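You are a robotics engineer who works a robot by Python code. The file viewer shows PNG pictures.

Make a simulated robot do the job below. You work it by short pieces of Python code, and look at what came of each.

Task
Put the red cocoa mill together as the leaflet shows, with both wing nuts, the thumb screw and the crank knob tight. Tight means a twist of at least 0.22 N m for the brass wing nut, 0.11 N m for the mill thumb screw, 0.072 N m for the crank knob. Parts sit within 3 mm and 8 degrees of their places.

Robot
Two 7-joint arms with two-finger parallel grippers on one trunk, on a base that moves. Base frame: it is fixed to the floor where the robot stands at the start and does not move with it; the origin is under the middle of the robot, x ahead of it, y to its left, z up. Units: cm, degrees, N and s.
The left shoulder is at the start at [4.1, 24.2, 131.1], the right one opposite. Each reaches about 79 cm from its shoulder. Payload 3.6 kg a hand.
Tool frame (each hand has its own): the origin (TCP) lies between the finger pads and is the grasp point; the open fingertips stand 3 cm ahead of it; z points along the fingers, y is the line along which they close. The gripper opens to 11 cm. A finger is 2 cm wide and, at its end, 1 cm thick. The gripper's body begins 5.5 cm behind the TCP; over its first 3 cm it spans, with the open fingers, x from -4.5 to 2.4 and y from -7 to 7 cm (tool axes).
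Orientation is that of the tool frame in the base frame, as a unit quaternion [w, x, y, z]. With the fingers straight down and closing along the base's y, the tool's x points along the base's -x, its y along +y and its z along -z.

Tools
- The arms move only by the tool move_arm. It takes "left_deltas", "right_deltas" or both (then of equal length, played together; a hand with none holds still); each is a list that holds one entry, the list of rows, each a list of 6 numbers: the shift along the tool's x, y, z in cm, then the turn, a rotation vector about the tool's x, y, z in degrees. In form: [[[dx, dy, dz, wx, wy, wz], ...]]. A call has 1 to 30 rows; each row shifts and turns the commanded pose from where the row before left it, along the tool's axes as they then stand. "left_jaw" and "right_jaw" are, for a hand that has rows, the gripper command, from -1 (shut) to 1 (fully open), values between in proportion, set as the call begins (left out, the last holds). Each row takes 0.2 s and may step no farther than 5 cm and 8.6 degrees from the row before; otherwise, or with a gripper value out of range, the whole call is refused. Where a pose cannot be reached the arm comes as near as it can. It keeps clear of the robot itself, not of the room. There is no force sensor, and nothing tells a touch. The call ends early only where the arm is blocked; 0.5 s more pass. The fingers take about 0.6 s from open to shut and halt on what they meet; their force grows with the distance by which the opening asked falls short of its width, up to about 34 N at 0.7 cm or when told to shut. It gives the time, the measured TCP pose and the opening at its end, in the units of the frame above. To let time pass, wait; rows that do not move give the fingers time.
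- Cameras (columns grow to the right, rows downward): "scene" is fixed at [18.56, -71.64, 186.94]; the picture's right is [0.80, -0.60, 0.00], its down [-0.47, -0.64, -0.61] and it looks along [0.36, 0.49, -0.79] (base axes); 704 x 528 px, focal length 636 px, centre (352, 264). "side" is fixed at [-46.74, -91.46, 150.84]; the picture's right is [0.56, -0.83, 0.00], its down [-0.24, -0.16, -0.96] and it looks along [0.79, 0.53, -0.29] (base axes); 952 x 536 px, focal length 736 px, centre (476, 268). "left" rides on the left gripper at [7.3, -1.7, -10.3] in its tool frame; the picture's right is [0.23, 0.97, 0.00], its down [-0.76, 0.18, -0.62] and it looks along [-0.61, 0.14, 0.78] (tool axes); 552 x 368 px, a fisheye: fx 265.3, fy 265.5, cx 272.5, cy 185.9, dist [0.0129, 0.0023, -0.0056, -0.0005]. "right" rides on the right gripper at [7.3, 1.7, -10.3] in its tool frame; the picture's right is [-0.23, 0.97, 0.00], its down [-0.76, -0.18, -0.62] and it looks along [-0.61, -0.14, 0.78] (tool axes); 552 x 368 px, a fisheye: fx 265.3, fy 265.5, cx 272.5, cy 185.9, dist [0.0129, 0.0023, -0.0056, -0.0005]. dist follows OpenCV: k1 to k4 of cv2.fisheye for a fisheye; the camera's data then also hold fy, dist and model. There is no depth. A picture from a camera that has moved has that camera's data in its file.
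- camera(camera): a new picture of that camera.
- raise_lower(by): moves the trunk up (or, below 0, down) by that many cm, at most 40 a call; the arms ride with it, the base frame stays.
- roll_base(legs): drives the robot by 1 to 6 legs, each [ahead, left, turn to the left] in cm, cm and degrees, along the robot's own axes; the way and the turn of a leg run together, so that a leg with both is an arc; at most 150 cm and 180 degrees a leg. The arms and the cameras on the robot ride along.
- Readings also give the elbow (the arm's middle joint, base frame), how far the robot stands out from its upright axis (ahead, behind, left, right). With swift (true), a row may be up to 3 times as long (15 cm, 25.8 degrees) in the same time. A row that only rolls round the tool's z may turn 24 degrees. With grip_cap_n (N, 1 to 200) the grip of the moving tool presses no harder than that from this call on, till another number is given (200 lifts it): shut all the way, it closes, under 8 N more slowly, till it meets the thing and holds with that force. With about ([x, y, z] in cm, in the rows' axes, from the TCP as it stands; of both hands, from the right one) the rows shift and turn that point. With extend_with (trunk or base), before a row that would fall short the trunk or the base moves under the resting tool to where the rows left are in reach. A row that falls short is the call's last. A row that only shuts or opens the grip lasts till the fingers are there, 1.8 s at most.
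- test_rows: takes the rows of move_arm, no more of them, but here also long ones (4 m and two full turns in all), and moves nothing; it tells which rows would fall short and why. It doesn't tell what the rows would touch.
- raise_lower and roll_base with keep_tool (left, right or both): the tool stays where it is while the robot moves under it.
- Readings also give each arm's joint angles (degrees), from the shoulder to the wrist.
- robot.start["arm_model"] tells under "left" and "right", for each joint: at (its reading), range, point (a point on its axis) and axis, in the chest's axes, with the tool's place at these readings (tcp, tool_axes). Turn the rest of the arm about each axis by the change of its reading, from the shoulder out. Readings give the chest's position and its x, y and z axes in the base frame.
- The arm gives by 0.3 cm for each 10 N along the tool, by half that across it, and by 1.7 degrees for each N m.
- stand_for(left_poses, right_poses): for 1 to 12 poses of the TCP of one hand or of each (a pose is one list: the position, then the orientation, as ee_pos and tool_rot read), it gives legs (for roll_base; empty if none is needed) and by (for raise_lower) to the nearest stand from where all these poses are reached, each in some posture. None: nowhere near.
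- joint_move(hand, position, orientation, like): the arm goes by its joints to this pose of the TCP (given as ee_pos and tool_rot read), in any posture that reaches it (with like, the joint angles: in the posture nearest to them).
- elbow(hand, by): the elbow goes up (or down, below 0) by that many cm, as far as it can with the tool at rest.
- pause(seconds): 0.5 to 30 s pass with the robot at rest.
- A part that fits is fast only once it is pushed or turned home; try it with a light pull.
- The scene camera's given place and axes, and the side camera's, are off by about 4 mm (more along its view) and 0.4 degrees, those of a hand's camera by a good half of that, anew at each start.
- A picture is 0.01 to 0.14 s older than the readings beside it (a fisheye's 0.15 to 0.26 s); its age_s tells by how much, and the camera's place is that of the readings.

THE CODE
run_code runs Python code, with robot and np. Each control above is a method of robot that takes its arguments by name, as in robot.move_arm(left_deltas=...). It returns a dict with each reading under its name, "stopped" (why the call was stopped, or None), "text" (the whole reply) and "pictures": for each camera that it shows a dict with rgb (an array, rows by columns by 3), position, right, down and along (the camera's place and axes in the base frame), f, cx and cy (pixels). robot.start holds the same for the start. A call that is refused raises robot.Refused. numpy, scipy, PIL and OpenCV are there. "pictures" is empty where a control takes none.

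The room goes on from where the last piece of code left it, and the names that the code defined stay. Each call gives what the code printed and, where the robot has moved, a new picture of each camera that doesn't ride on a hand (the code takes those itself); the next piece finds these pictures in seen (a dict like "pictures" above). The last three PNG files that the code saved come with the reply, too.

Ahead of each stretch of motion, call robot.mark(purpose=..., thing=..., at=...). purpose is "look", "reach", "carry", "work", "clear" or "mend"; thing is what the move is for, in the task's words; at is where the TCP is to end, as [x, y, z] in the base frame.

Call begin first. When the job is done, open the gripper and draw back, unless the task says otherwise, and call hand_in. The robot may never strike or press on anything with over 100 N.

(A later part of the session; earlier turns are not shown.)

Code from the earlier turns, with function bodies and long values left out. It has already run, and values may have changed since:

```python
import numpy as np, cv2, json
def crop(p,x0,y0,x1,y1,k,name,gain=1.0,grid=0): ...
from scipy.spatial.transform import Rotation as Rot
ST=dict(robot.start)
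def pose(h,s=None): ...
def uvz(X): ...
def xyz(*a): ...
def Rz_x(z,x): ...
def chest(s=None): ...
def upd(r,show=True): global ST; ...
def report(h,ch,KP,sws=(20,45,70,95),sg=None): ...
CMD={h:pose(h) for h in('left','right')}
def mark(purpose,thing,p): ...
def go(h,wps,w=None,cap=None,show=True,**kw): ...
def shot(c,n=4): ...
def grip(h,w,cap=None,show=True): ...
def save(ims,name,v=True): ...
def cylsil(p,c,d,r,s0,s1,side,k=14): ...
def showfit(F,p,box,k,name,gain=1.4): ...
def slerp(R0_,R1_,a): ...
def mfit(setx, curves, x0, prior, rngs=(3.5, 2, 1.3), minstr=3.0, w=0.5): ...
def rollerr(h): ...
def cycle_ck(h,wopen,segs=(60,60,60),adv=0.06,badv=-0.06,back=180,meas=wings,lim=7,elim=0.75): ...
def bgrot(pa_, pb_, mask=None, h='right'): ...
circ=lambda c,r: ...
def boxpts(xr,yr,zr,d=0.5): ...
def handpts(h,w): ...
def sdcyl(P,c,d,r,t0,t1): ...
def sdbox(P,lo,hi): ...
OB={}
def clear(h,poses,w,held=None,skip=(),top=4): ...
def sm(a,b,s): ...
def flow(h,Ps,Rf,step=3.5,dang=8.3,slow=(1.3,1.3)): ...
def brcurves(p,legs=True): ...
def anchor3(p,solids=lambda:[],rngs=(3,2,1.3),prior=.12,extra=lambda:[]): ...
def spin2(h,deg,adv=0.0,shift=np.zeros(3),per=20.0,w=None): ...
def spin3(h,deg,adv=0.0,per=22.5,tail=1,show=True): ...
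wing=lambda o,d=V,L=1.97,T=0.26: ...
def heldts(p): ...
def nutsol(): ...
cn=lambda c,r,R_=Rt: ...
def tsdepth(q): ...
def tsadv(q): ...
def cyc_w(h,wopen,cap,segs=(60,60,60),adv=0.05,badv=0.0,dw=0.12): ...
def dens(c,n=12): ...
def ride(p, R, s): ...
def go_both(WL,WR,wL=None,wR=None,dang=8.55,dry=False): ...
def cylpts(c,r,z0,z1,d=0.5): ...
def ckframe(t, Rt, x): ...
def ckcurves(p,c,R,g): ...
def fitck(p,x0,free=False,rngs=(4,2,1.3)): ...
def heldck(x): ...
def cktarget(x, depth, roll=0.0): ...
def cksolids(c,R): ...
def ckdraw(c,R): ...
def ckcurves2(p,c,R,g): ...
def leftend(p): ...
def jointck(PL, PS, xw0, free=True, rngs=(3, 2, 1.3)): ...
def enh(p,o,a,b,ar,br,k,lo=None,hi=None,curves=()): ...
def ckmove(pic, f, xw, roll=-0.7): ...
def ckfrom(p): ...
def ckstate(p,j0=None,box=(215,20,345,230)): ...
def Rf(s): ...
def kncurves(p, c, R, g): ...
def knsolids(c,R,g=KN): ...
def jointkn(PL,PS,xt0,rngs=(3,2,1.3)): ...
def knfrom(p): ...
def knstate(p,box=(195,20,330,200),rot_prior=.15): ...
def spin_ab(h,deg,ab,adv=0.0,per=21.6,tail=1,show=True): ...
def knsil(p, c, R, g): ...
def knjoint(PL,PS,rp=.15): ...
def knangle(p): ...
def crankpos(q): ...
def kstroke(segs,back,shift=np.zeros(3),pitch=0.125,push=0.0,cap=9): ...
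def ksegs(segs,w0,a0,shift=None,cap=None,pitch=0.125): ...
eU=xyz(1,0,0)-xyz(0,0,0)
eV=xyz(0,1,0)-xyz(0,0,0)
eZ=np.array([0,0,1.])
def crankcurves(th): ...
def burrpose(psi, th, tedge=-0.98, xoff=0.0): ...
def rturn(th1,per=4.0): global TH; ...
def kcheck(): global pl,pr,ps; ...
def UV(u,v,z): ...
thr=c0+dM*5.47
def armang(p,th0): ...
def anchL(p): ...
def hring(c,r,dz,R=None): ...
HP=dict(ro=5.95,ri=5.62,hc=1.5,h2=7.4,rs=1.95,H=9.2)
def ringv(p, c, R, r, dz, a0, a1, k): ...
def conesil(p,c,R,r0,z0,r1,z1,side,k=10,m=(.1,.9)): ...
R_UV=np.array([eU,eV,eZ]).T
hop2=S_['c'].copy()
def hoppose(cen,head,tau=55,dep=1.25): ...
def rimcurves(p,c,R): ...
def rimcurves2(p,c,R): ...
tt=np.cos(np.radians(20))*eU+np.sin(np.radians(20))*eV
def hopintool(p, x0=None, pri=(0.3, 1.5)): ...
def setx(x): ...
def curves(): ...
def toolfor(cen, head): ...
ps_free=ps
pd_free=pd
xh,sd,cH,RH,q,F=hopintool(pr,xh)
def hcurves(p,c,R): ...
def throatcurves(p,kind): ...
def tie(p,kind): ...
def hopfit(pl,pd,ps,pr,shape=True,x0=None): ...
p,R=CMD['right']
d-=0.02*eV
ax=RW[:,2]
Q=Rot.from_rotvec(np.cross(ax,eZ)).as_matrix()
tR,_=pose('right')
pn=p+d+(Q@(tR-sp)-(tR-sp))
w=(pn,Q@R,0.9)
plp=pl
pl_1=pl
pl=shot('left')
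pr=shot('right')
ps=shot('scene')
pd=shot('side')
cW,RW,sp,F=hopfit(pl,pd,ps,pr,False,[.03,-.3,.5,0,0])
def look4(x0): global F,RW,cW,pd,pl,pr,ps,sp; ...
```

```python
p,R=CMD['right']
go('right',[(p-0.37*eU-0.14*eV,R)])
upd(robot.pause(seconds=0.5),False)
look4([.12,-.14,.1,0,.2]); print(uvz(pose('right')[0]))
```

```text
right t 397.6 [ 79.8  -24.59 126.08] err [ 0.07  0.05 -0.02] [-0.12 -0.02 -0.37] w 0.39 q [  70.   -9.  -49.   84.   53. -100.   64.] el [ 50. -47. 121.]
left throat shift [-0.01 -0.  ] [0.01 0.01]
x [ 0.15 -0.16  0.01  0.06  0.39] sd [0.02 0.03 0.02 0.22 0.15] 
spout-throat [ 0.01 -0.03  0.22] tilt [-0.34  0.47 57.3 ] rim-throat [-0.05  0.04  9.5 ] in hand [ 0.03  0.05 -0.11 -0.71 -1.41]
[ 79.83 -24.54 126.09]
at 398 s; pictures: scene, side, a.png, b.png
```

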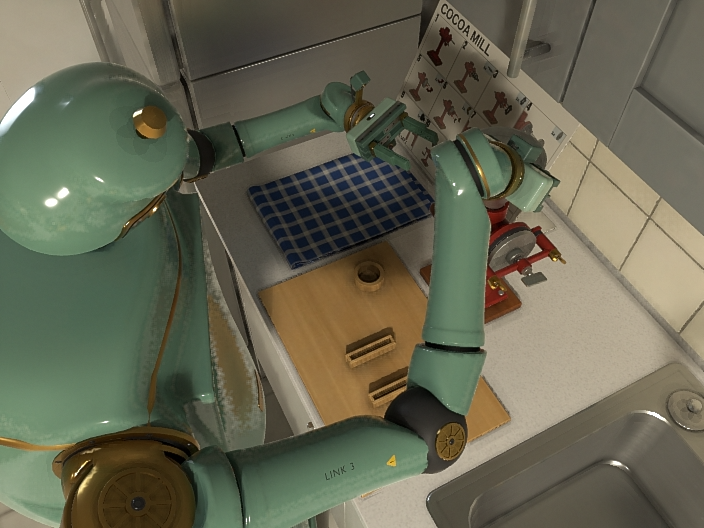

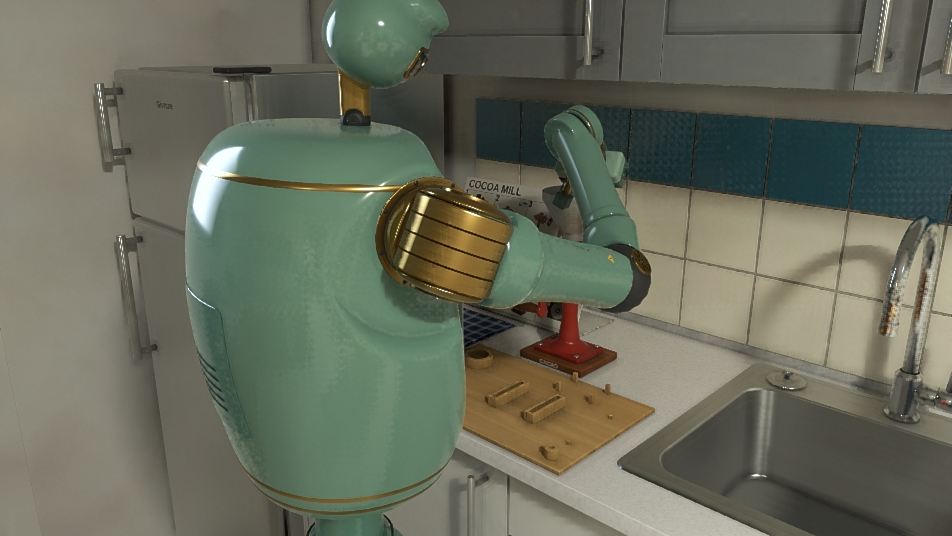

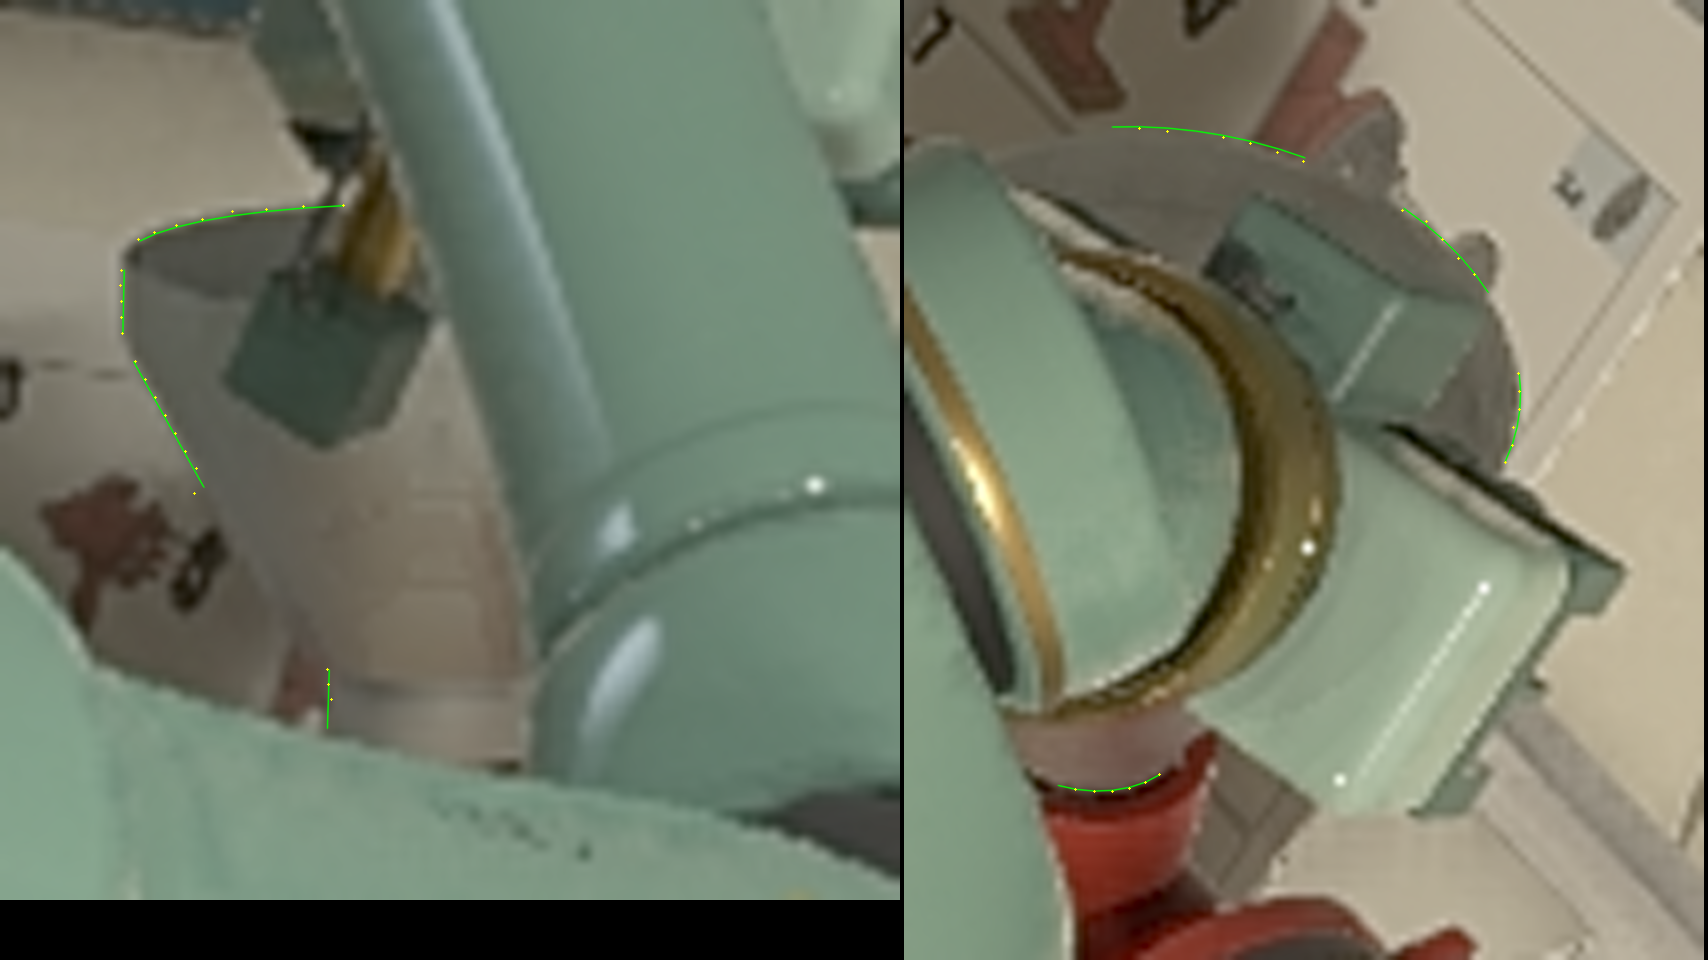

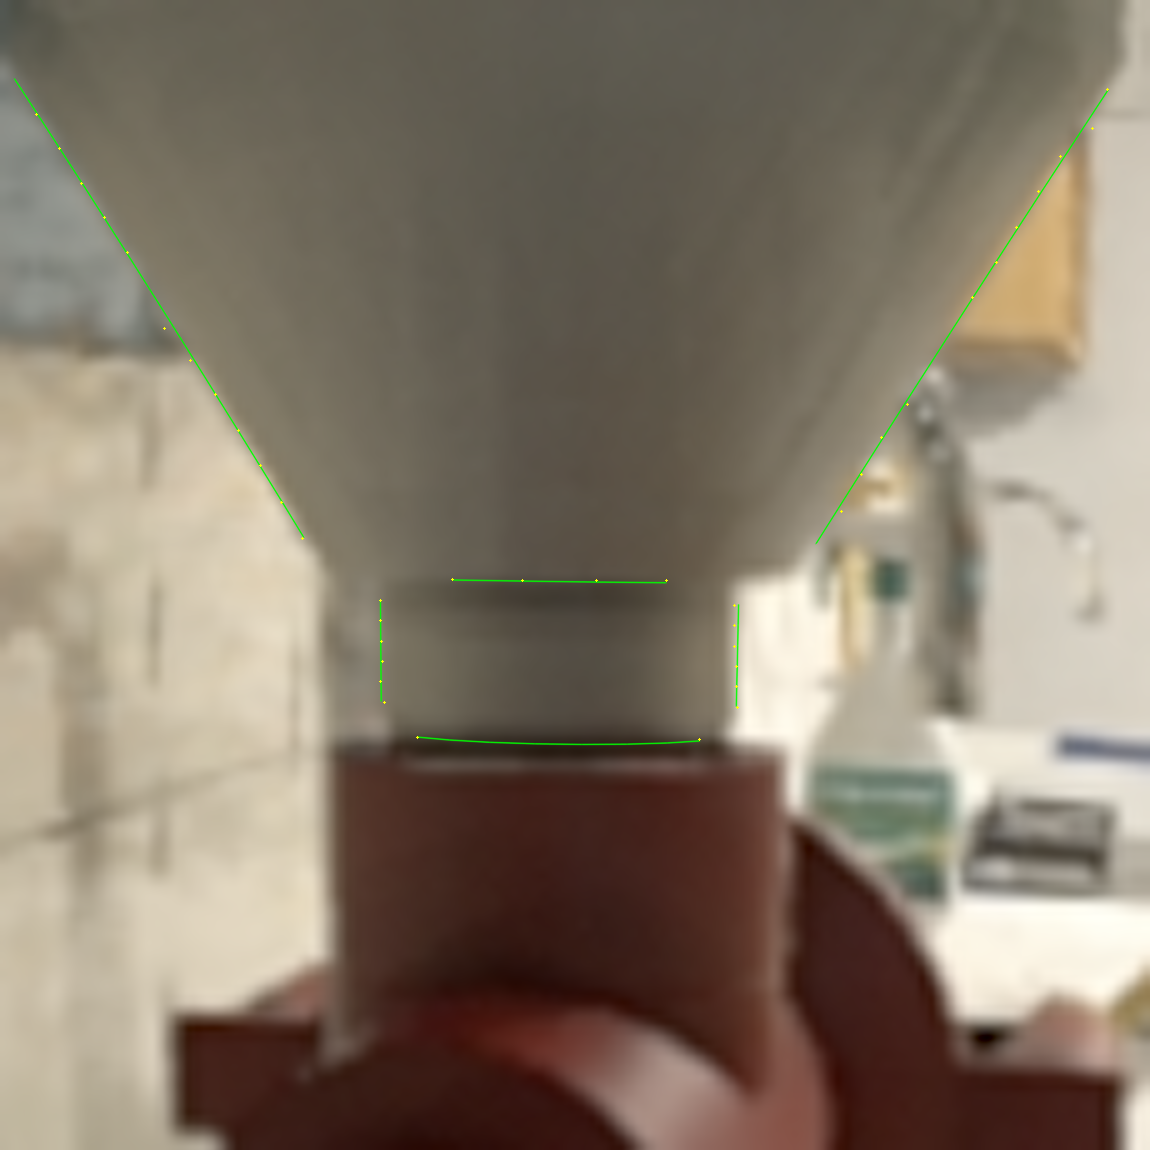

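```python
p,R=CMD['right']
go('right',[(p-0.9*eZ,R,0.3)])
upd(robot.pause(seconds=0.5),False)
def hopfit2(x0):
    # hopper with its spout partly hidden
    global pl,pr,ps,pd,cW,RW,sp,F,xh
    pl=shot('left'); pr=shot('right'); ps=shot('scene'); ps['jit']=ps_free['jit']; pd=shot('side'); pd['jit']=pd_free['jit']
    pl['jit']=JL.copy()
    xh,sd_,cH_,RH_,q,Fq=hopintool(pr,xh,(.3,1.5)); tR,RR=pose('right',pr['st']); cw=tR+RR@cH_; Rw0=RR@RH_; s={}
    def setx(x): s['R']=Rot.from_rotvec(np.radians(x[3]*eU+x[4]*eV)).as_matrix()@Rw0; s['c']=cw+R_UV@x[:3]
    def curves():
        c,R=s['c'],s['R']; z=R[:,2]; H,rs,h2=HP['H'],HP['rs'],HP['h2']; r2=6-(h2-1.5)*0.5705
        C=[(pl,*conesil(pl,c,R,6,-1.5,r2,-h2,k,14,(.05,.93))) for k in(-1,1)]+[(pl,*cylsil(pl,c,z,6,-1.4,-.2,k,5)) for k in(-1,1)]+[(pl,*ringv(pl,c,R,r2,-h2,-35,35,6))]
        C+=[(pd,*conesil(pd,c,R,6,-1.5,r2,-h2,-1,8,(.05,.45))),(pd,*cylsil(pd,c,z,6,-1.4,-.2,-1,5)),(pd,*ringv(pd,c,R,6,0,-160,-105,8))]
        C+=[(ps,*ringv(ps,c,R,6,0,a,b,k)) for a,b,k in((80,102,6),(122,146,6),(166,200,8))]
        return [(p,X,T,[]) for p,X,T in C]
    x,sd,F=mfit(setx,curves,x0,[.25,.25,.2,.3,.3],(2.5,1.6,1.0),minstr=2)
    cW,RW=s['c'],s['R']; sp=cW-HP['H']*RW[:,2]
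    print('x',x,'\nspout-throat',uvz(sp-thr),'shoulder gap',round(cW[2]-HP['h2']-thr[2],2),'tilt',uvz(RW[:,2])*57.3,'in hand',xh,'err',uvz(tR-CMD['right'][0]),ST['right_gripper_width'])
    save([showfit(F,pd,(530,175,620,265),10,'a.png'),showfit(F,ps,(470,115,570,230),8,'a.png')],'a.png',False); showfit(F,pl,(220,0,355,115),10,'b.png')
JL=pl['jit'].copy()
hopfit2([.14,-.15,.05,0,.3])
```

```text
right t 399.0 [ 79.82 -24.5  125.17] err [ 0.09  0.14 -0.03] [-0.12 -0.02 -0.37] w 0.39 q [ 69.  -9. -50.  85.  52. -99.  63.] el [ 50. -47. 120.]
x [ 0.12 -0.13  0.05  0.16  0.34] 
spout-throat [-0.02  0.04 -0.64] shoulder gap 1.11 tilt [-0.3   0.35 57.3 ] in hand [ 0.04  0.05 -0.11 -0.7  -1.32] err [ 0.09  0.12 -0.01] 0.38
at 400 s; pictures: scene, side, a.png, b.png
```

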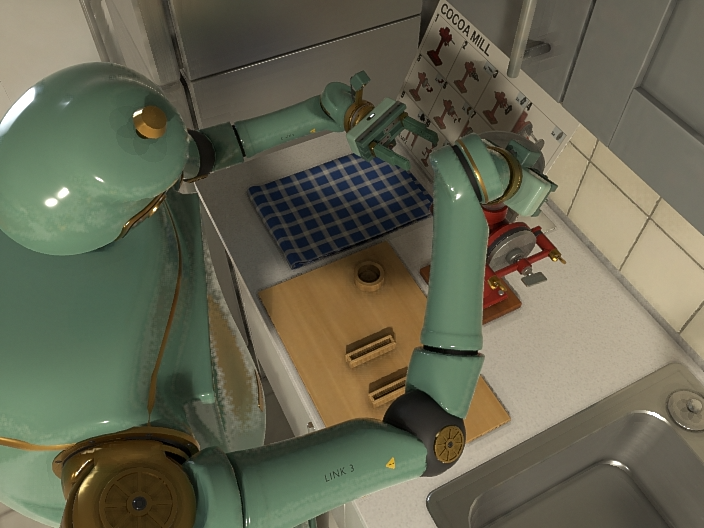

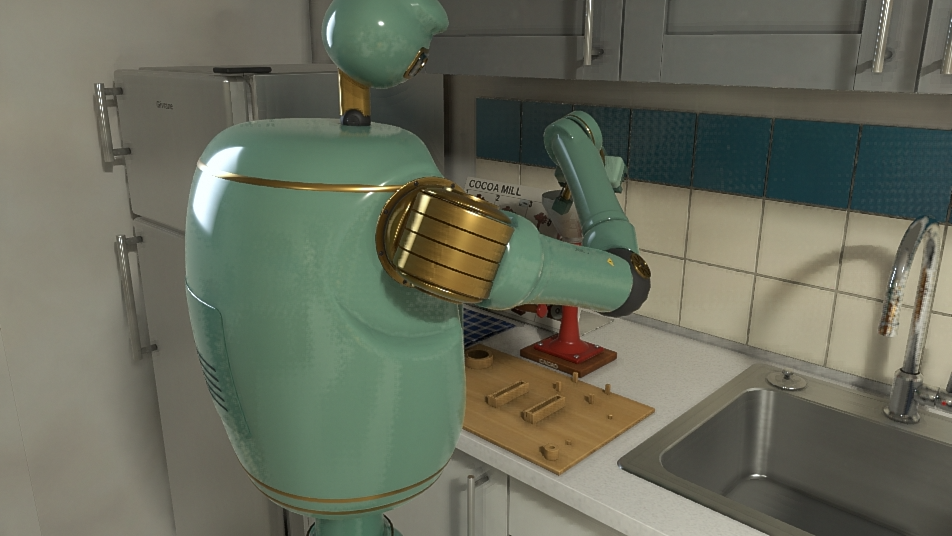

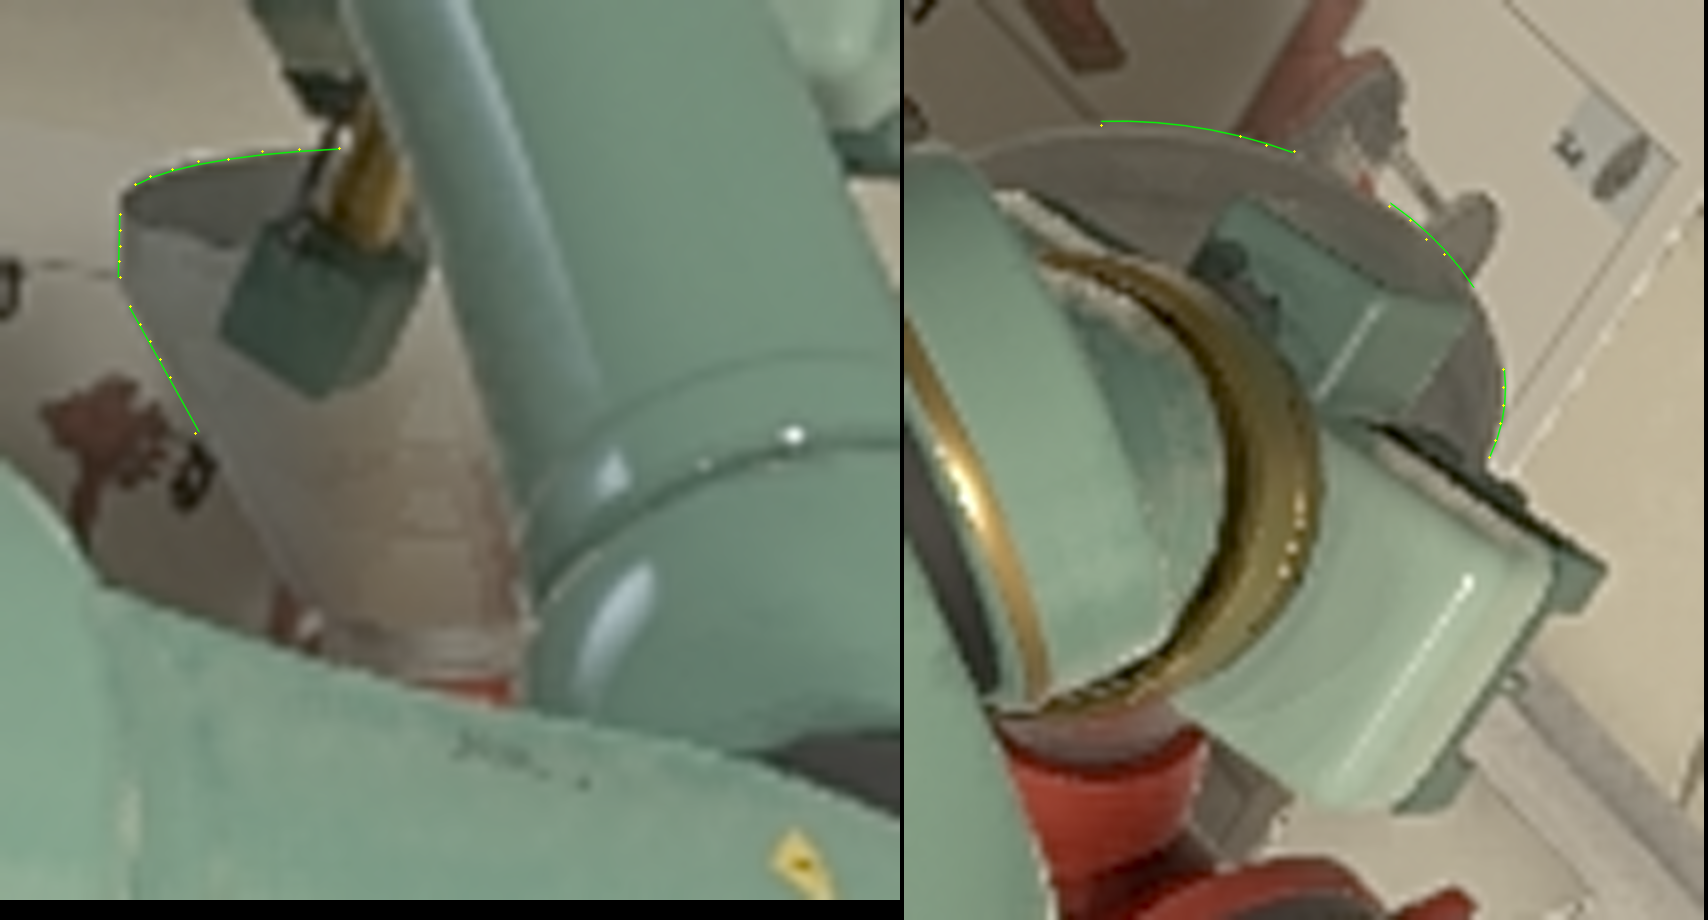

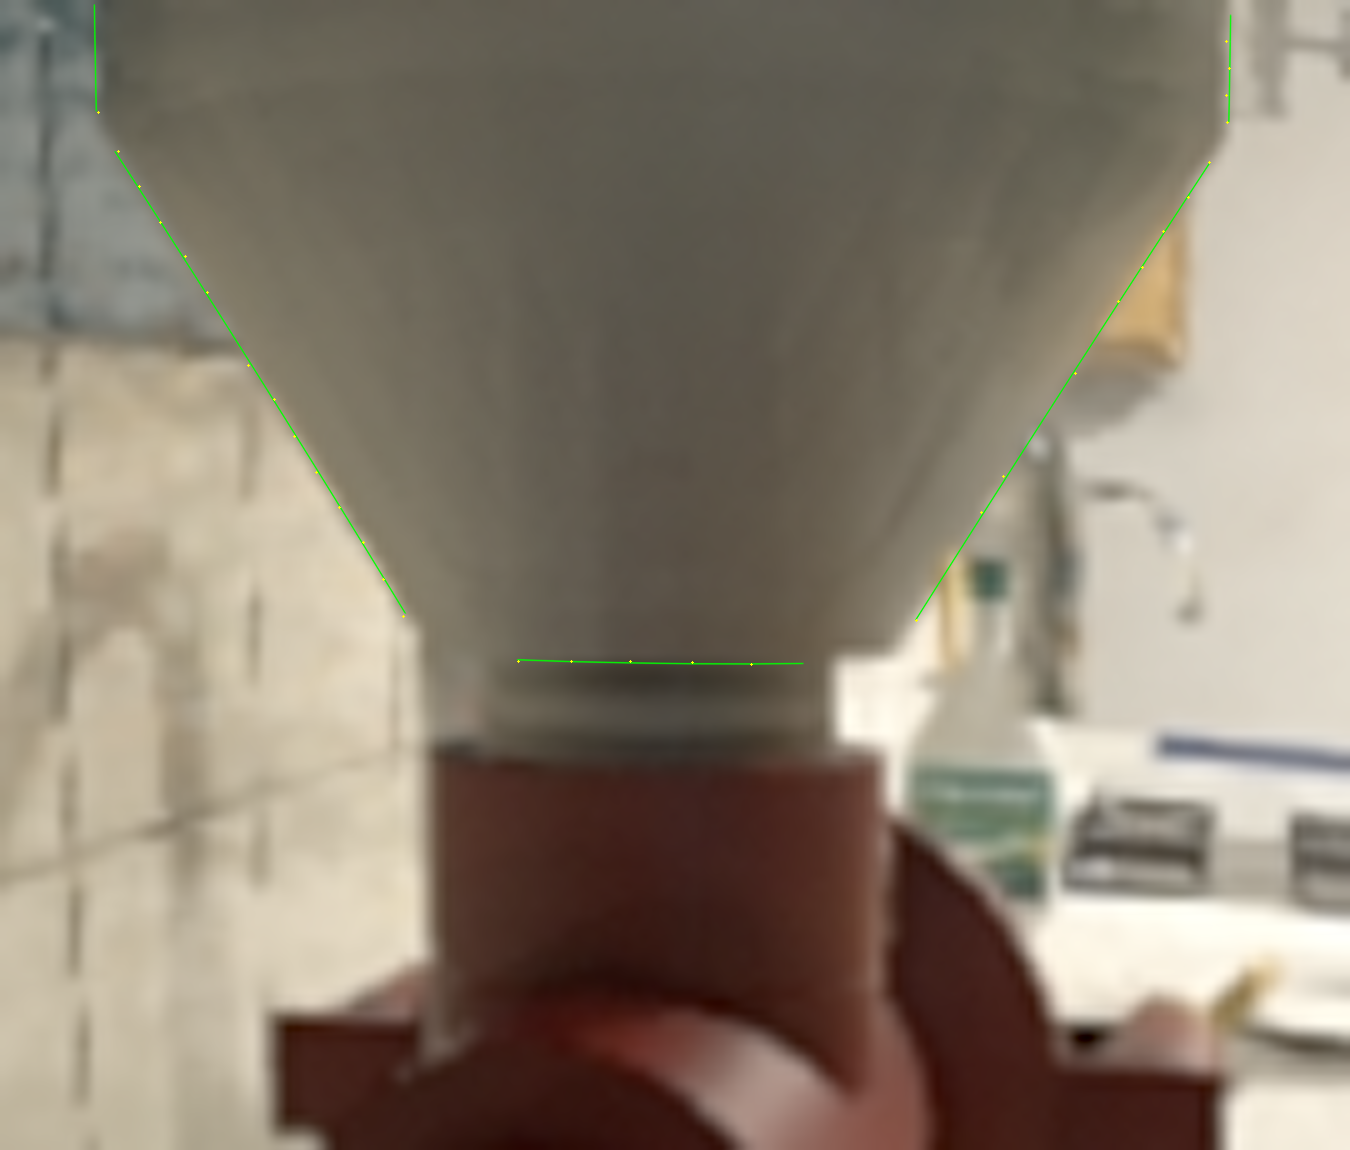

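```python
p,R=CMD['right']; pin0=p.copy()
mark('work','hopper (press home in the throat)',p-1.11*eZ)
go('right',[(p-0.9*eZ,R,0.45),(p-1.42*eZ,R,0.26)])
upd(robot.pause(seconds=0.5),False)
hopfit2([.12,-.13,.05,0,.3])
```

```text
right t 400.6 [ 79.71 -24.56 123.99] err [-0.02  0.08  0.21] [ 0.01 -0.1  -0.57] w 0.38 q [ 68.  -8. -51.  85.  51. -97.  64.] el [ 49. -48. 120.]
x [ 0.13 -0.22  0.03  0.06  0.33] 
spout-throat [-0.1   0.06 -1.77] shoulder gap -0.02 tilt [-0.19 -0.54 57.3 ] in hand [ 0.06  0.06 -0.03  0.15 -1.04] err [-0.02  0.08  0.21] 0.37
at 401 s; pictures: scene, side, a.png, b.png
```

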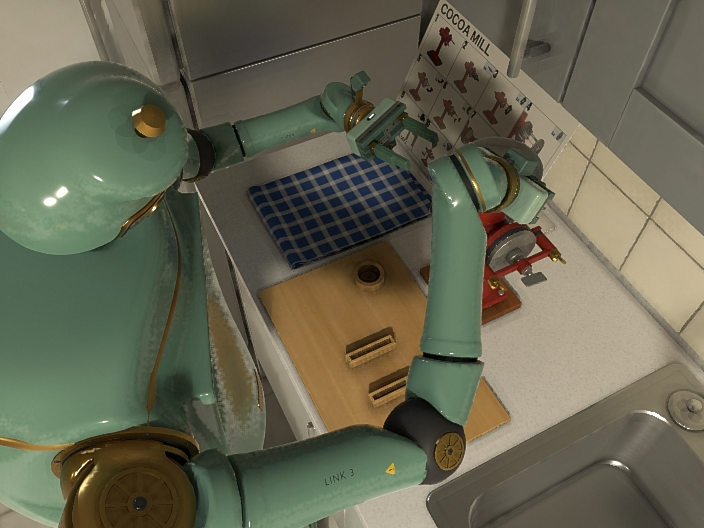

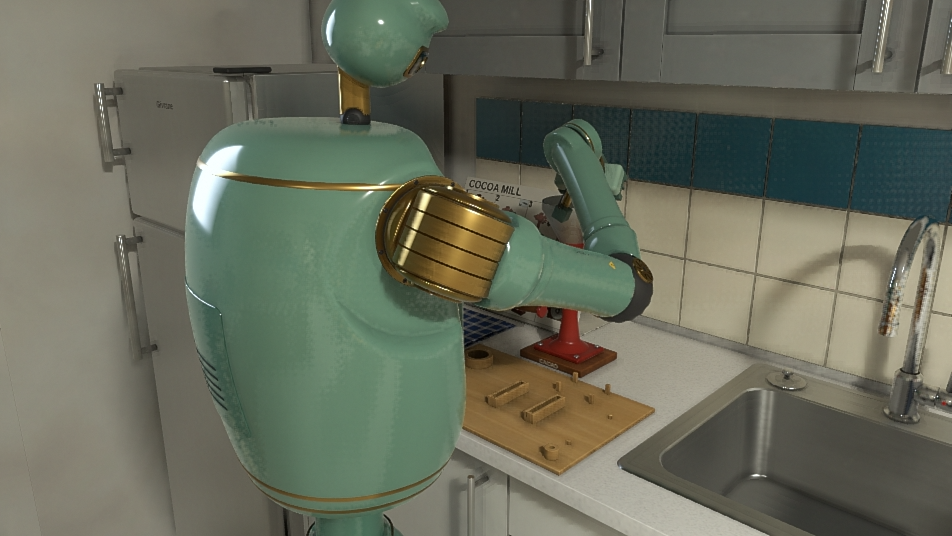

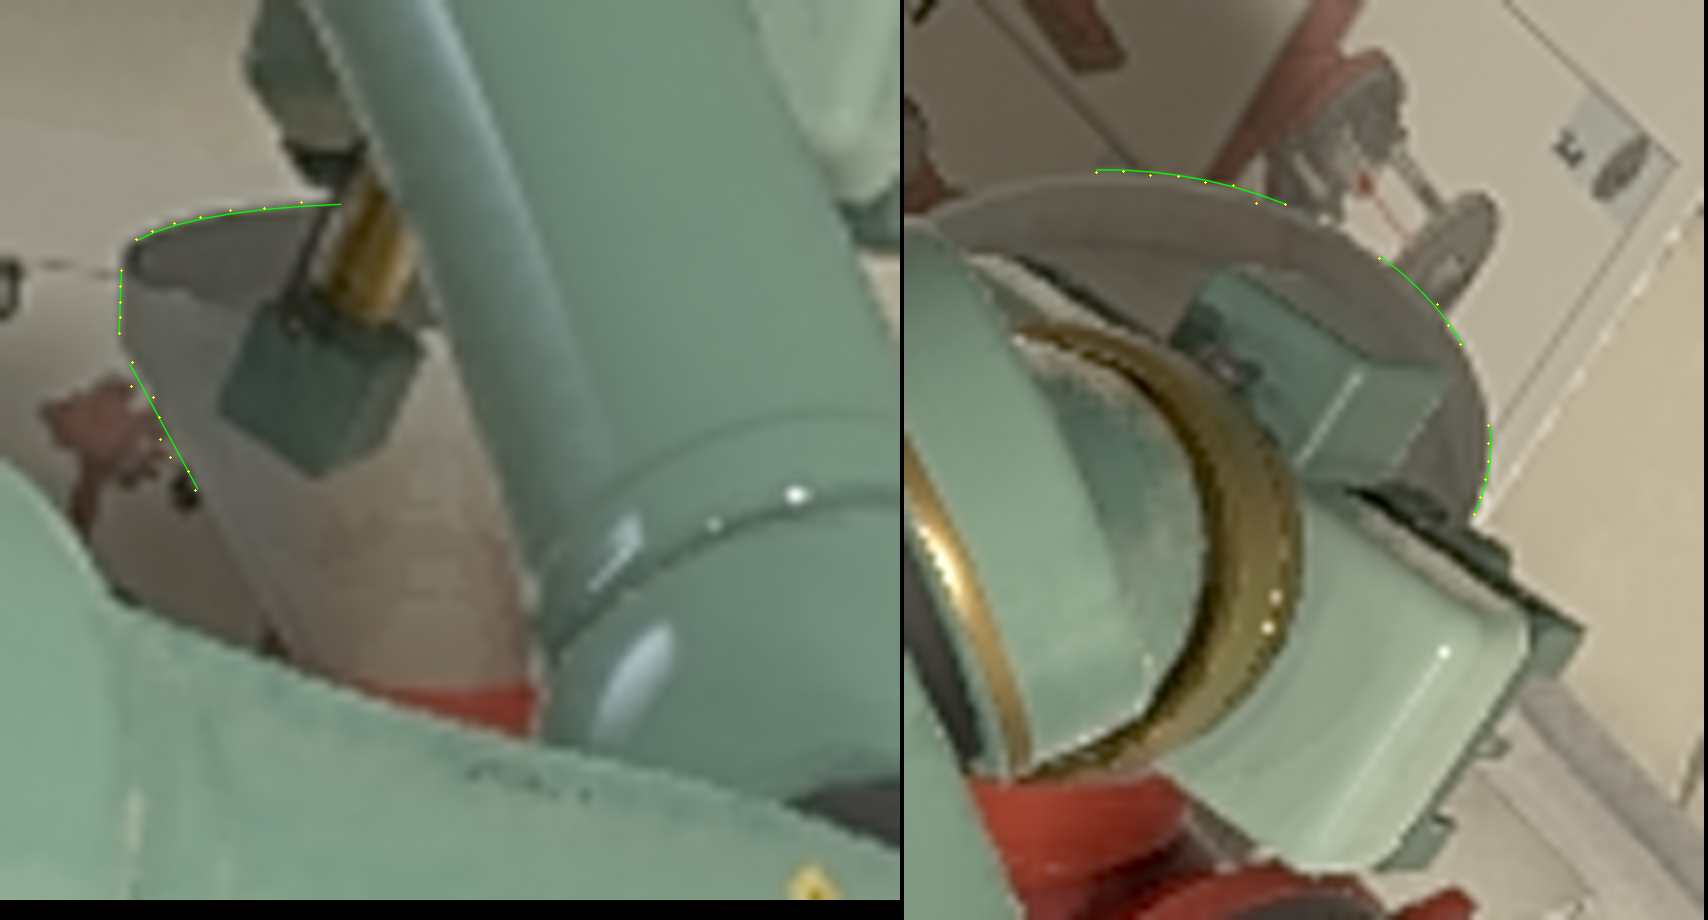

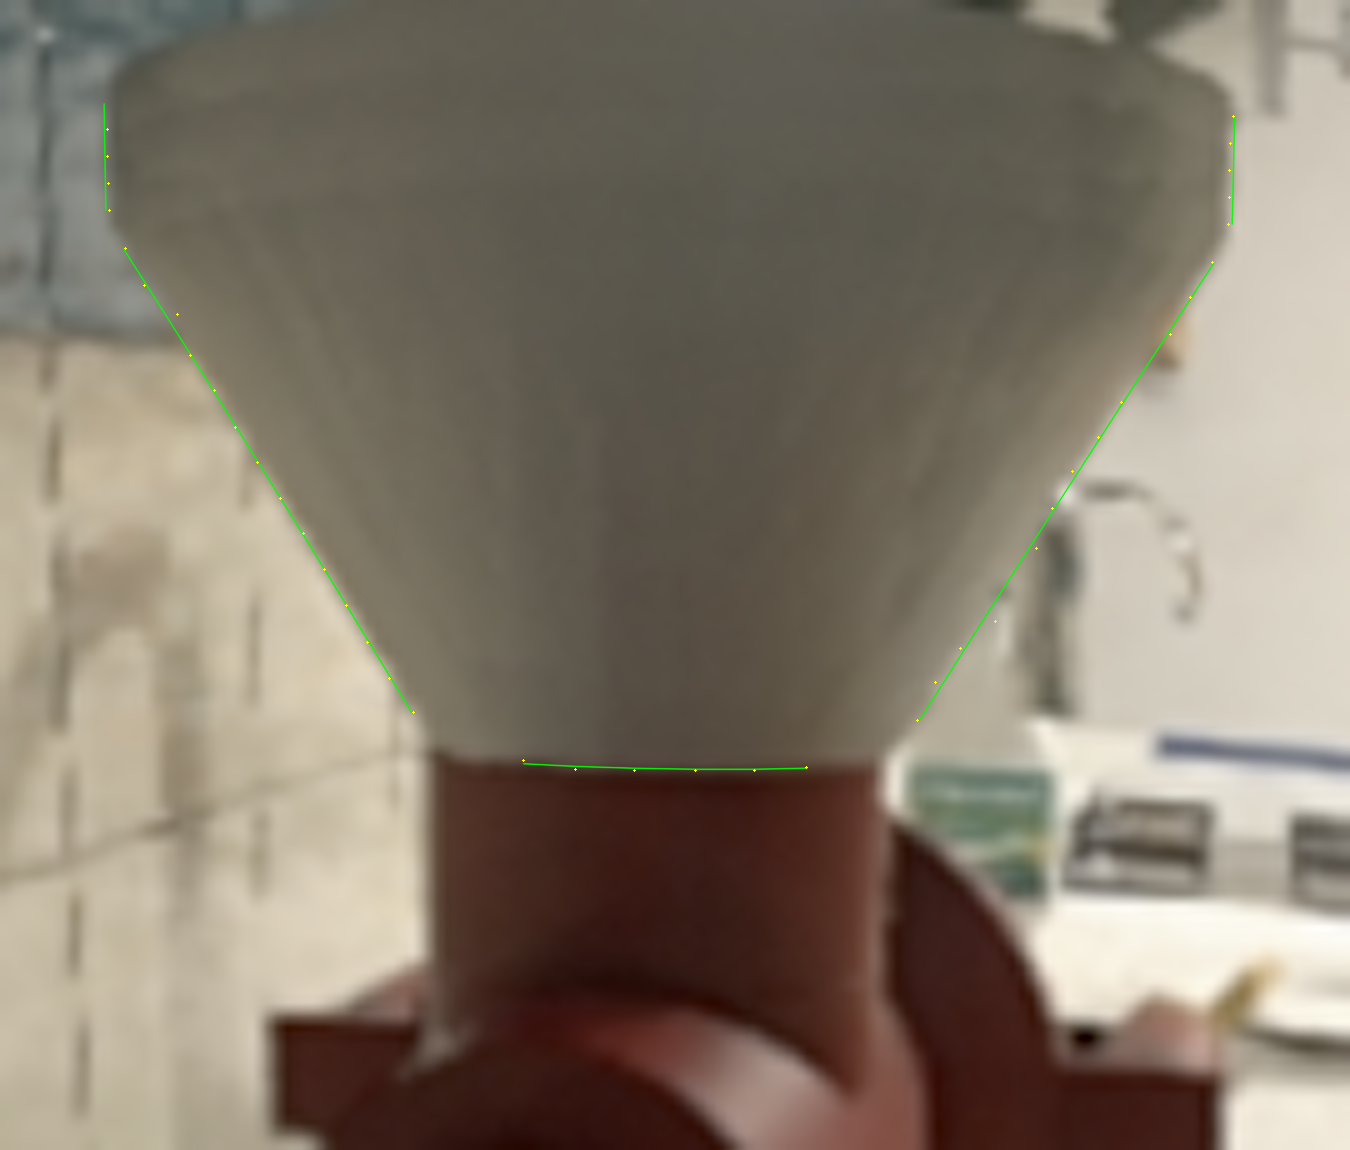

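```python
pl_seat=pl; p,R=CMD['right']; pseat=p+0.22*eZ
go('right',[(p-0.2*eZ,R),(p-0.2*eZ,R)])
go('right',[(pseat+0.2*eZ,R,0.3)])
upd(robot.pause(seconds=0.5),False)
hopfit2([.12,-.15,.03,0,.3])
```

```text
right t 401.6 [ 79.73 -24.56 123.99] err [-0.    0.08  0.41] [-0.07 -0.01 -0.47] w 0.37 q [ 68.  -8. -51.  85.  51. -97.  64.] el [ 49. -48. 120.]
right t 402.7 [ 79.72 -24.56 124.33] err [-0.01  0.08  0.13] [-0.2   0.12 -0.52] w 0.38 q [ 69.  -8. -51.  85.  51. -97.  64.] el [ 50. -48. 120.]
x [ 0.22 -0.1   0.06  0.16  0.29] 
spout-throat [ 0.03 -0.01 -1.52] shoulder gap 0.23 tilt [-0.39  0.44 57.3 ] in hand [ 0.05  0.05 -0.13 -0.69 -1.51] err [0.   0.05 0.13] 0.38
at 403 s; pictures: scene, side, a.png, b.png
```

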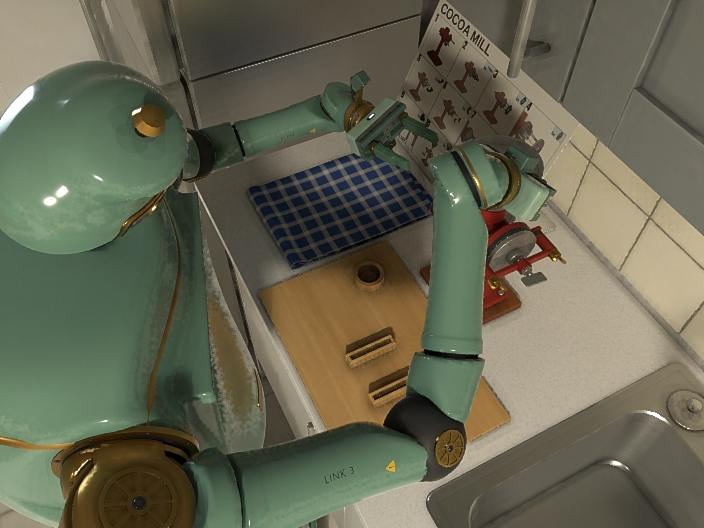

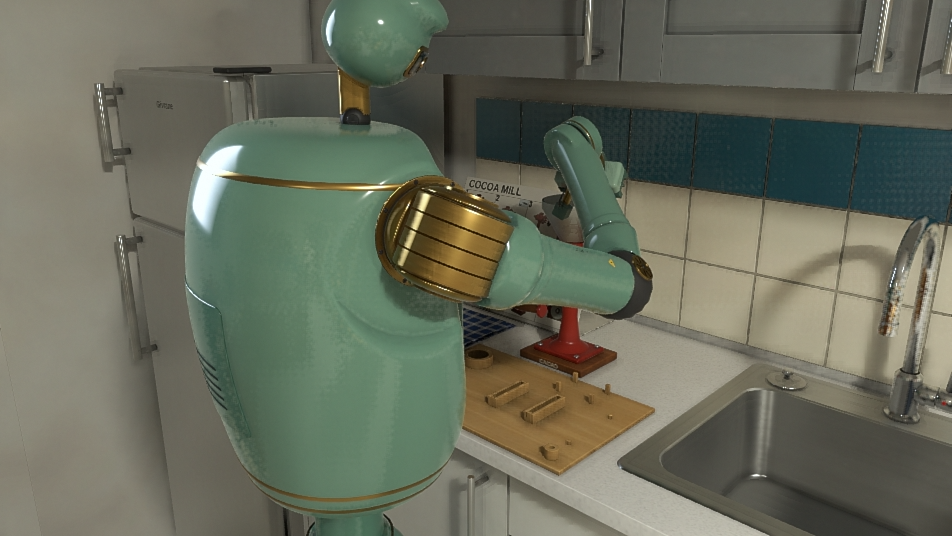

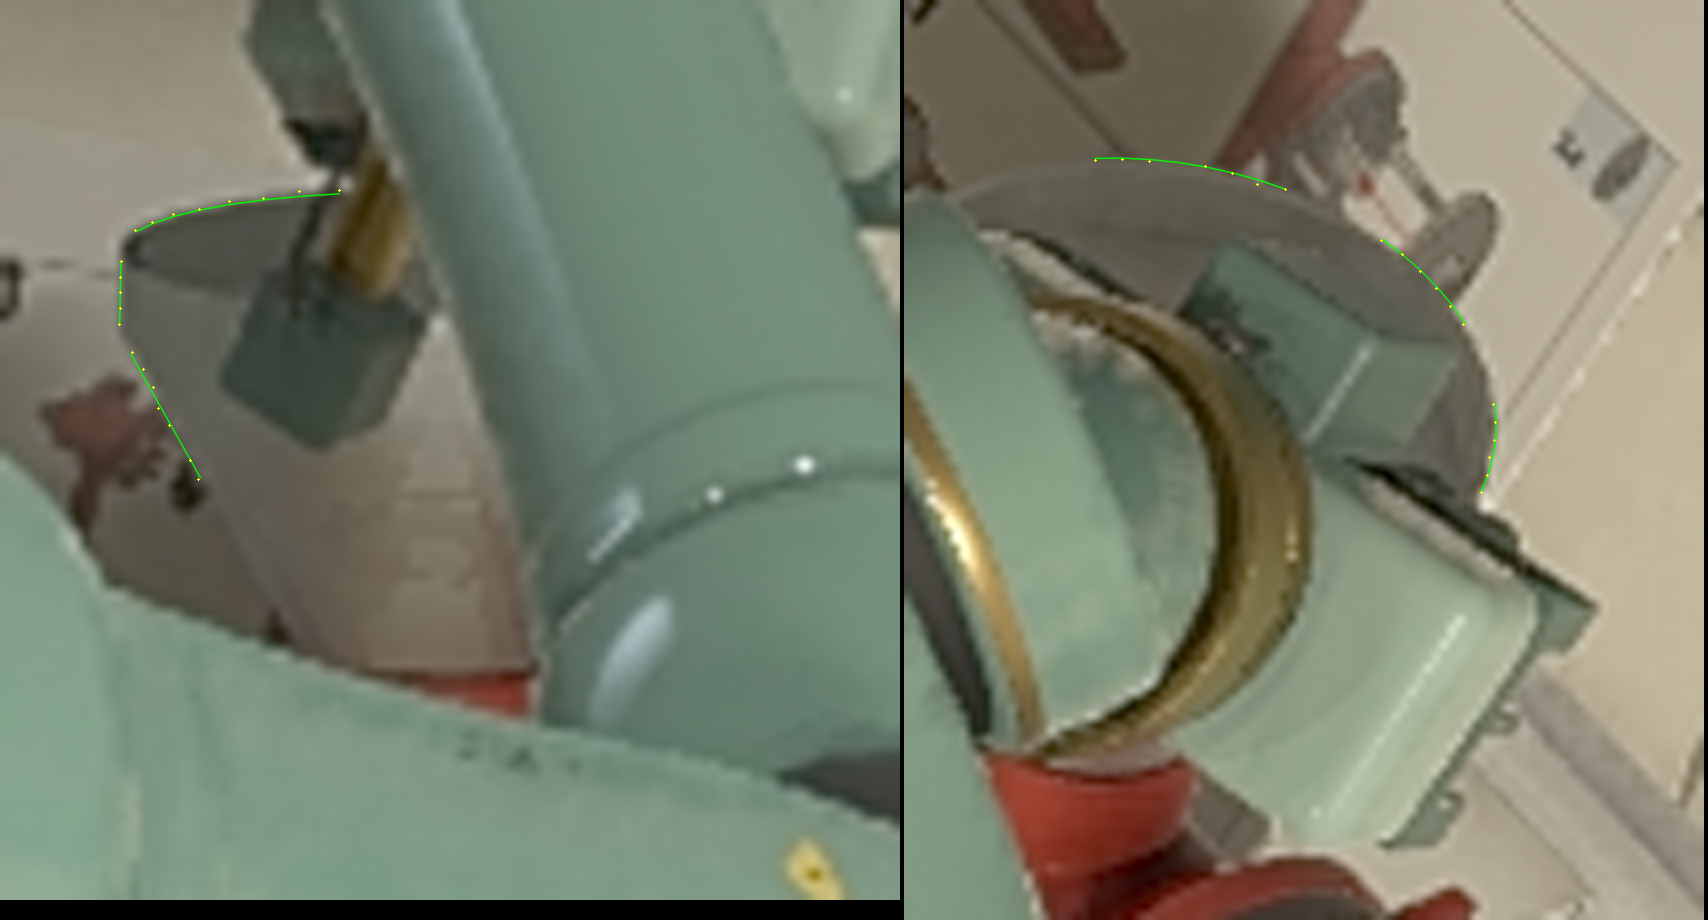

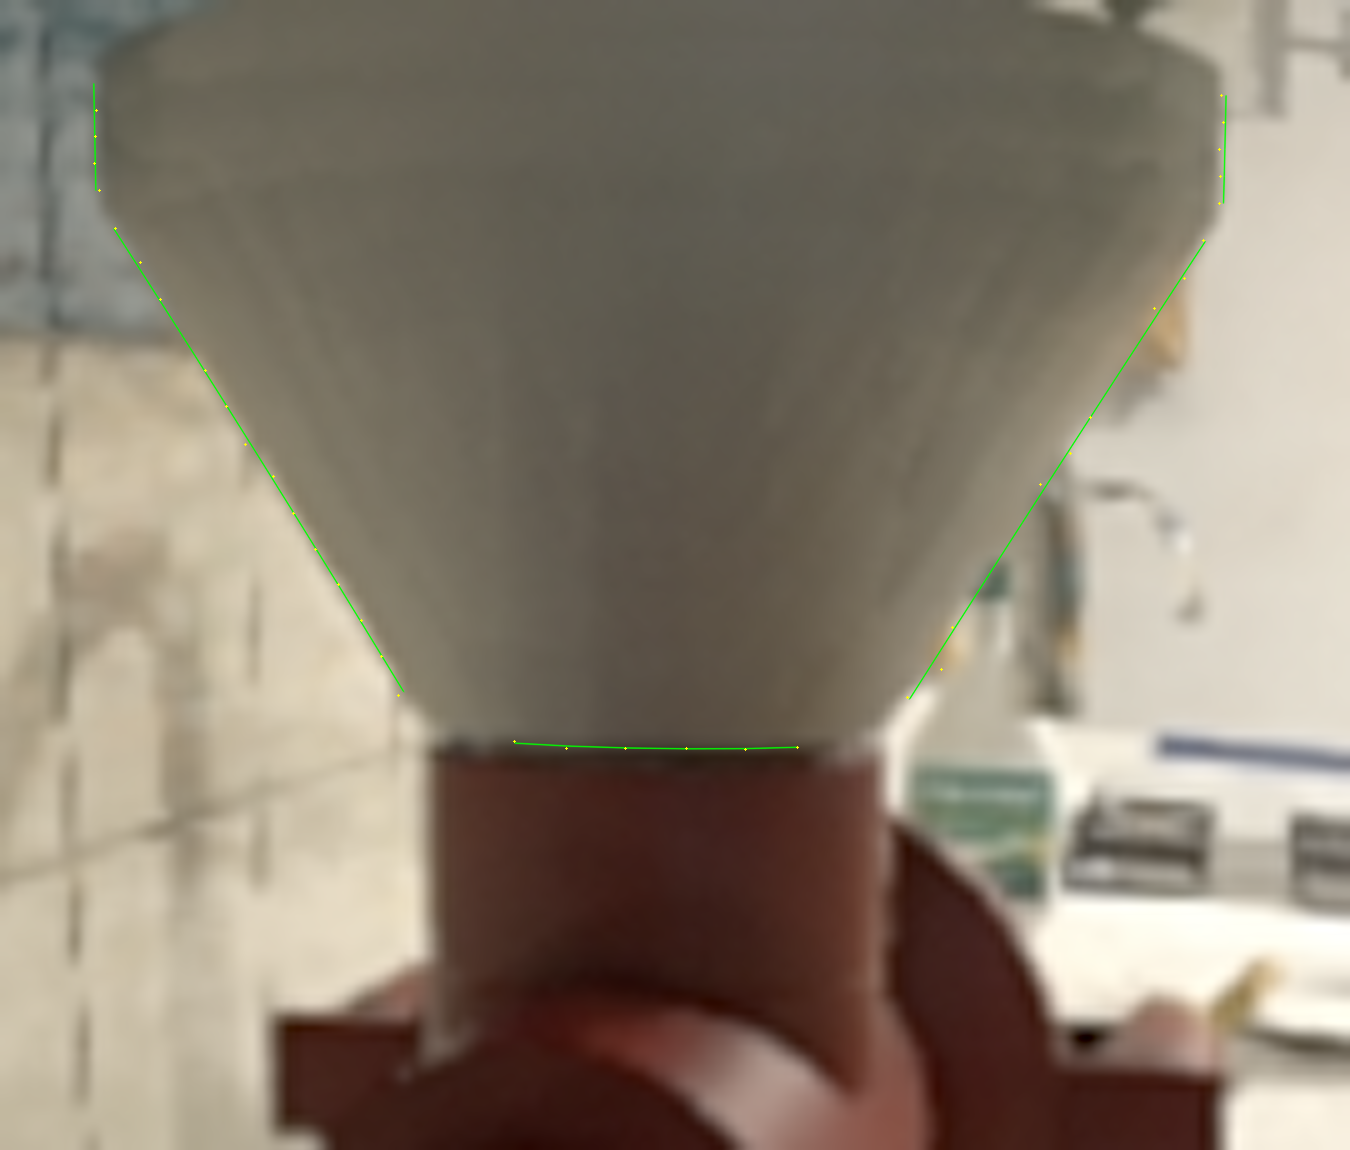

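```python
p,R=CMD['right']
go('right',[(pseat-0.22*eZ,R,0.3)])
mark('clear','hopper',xyz(64,-33,123))
grip('right',2.6)
upd(robot.pause(seconds=0.5),False)
pl=shot('left'); pl['jit']=JL.copy()
save([crop(pl_seat,220,0,355,115,7,'a.png',1.3),crop(pl,220,0,355,115,7,'a.png',1.3)],'a.png',False)
hopF=thr+eZ*7.53
OB['hopper']=[(hopF,eZ,6.0,-1.5,0)]+[(hopF,eZ,6-3.45*k/12,-1.5-(k+1)*.5,-1.5-k*.5) for k in range(12)]
p,R=CMD['right']; R0_=R; RE=hoppose(hop2,28,tau=62)[1]
WR=flow('right',[p,p+2.6*eZ-0.3*tt,xyz(73.5,-28,127.5),xyz(64,-33,123)],lambda s: slerp(R0_,RE,float(np.clip((s-.25)/.75,0,1))),step=3.2,slow=(0.9,1.3))
pL,RL0=CMD['left']; PLE=(xyz(64,0,115),Rz_x(UV(.6,-.8,.05),UV(-.1,0,1)))
WL=[(pL+(PLE[0]-pL)*s,slerp(RL0,PLE[1],s),5) for s in (lambda u:u*u*(3-2*u))(np.linspace(0,1,len(WR)+1)[1:])]
print(len(WR),[uvz(w[0]).round(1) for w in WR])
print([clear('right',[w],7,top=1,skip=('mill_rest',)) for w in WR]); print(clear('left',WL,8,top=3))
report('left',chest(),{'end':PLE},(20,35,50),1); report('right',chest(),{'end':WR[-1][:2]},(20,40,60),-1)
go_both(WL,WR,dry=True)
```

```text
right t 404.0 [ 79.85 -24.69 123.99] err [ 0.12 -0.05  0.21] [ 0.01 -0.1  -0.57] w 0.37 q [ 68.  -8. -51.  85.  50. -97.  64.] el [ 49. -48. 120.]
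grip 2.58 [ 79.83 -24.45 123.99] None t 404.7
9 [array([ 79.7, -24.7, 124.9]), array([ 79.2, -24.9, 126.6]), array([ 76.8, -26.2, 127.2]), array([ 74.3, -27.6, 127.5]), array([ 71.8, -28.9, 127.3]), array([ 69.3, -30.2, 126.5]), array([ 67.1, -31.4, 125.2]), array([ 65.1, -32.4, 123.9]), array([ 64., -33., 123.])]
[[((-0.41, 0), ('finger', 'hopper'))], [((1.3, 0), ('finger', 'hopper'))], [((1.97, 0), ('finger', 'hopper'))], [((2.34, 0), ('finger', 'hopper'))], [((4.14, 0), ('finger', 'hopper'))], [((6.2, 0), ('finger', 'hopper'))], [((8.29, 0), ('finger', 'hopper'))], [((10.37, 0), ('finger', 'hopper'))], [((11.33, 0), ('finger', 'nut2'))]]
[((2.55, 0), ('wrist', 'fridge')), ((6.16, 0), ('finger', 'knob')), ((7.81, 0), ('finger', 'mill'))]
end 
    20 [ -14.    6.   44.  132. -104.   84.  -86.] [ 28.   7. 101.] 12
    35 [-23.  16.  39. 132. -91.  67. -84.] [ 26.  13. 104.] 12
    50 [-31.  27.  35. 132. -77.  51. -86.] [ 25.  19. 108.] 12
end 
    20 [  38.    3.  -32.  133.   63. -115.   51.] [ 39. -52. 107.] 11
    40 [  49.   17.  -44.  133.   63. -103.   61.] [ 41. -60. 112.] 11
    60 [ 64.  28. -59. 133.  61. -89.  71.] [ 42. -65. 119.] 11
every row is in reach
at 405 s; pictures: scene, side, a.png
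```

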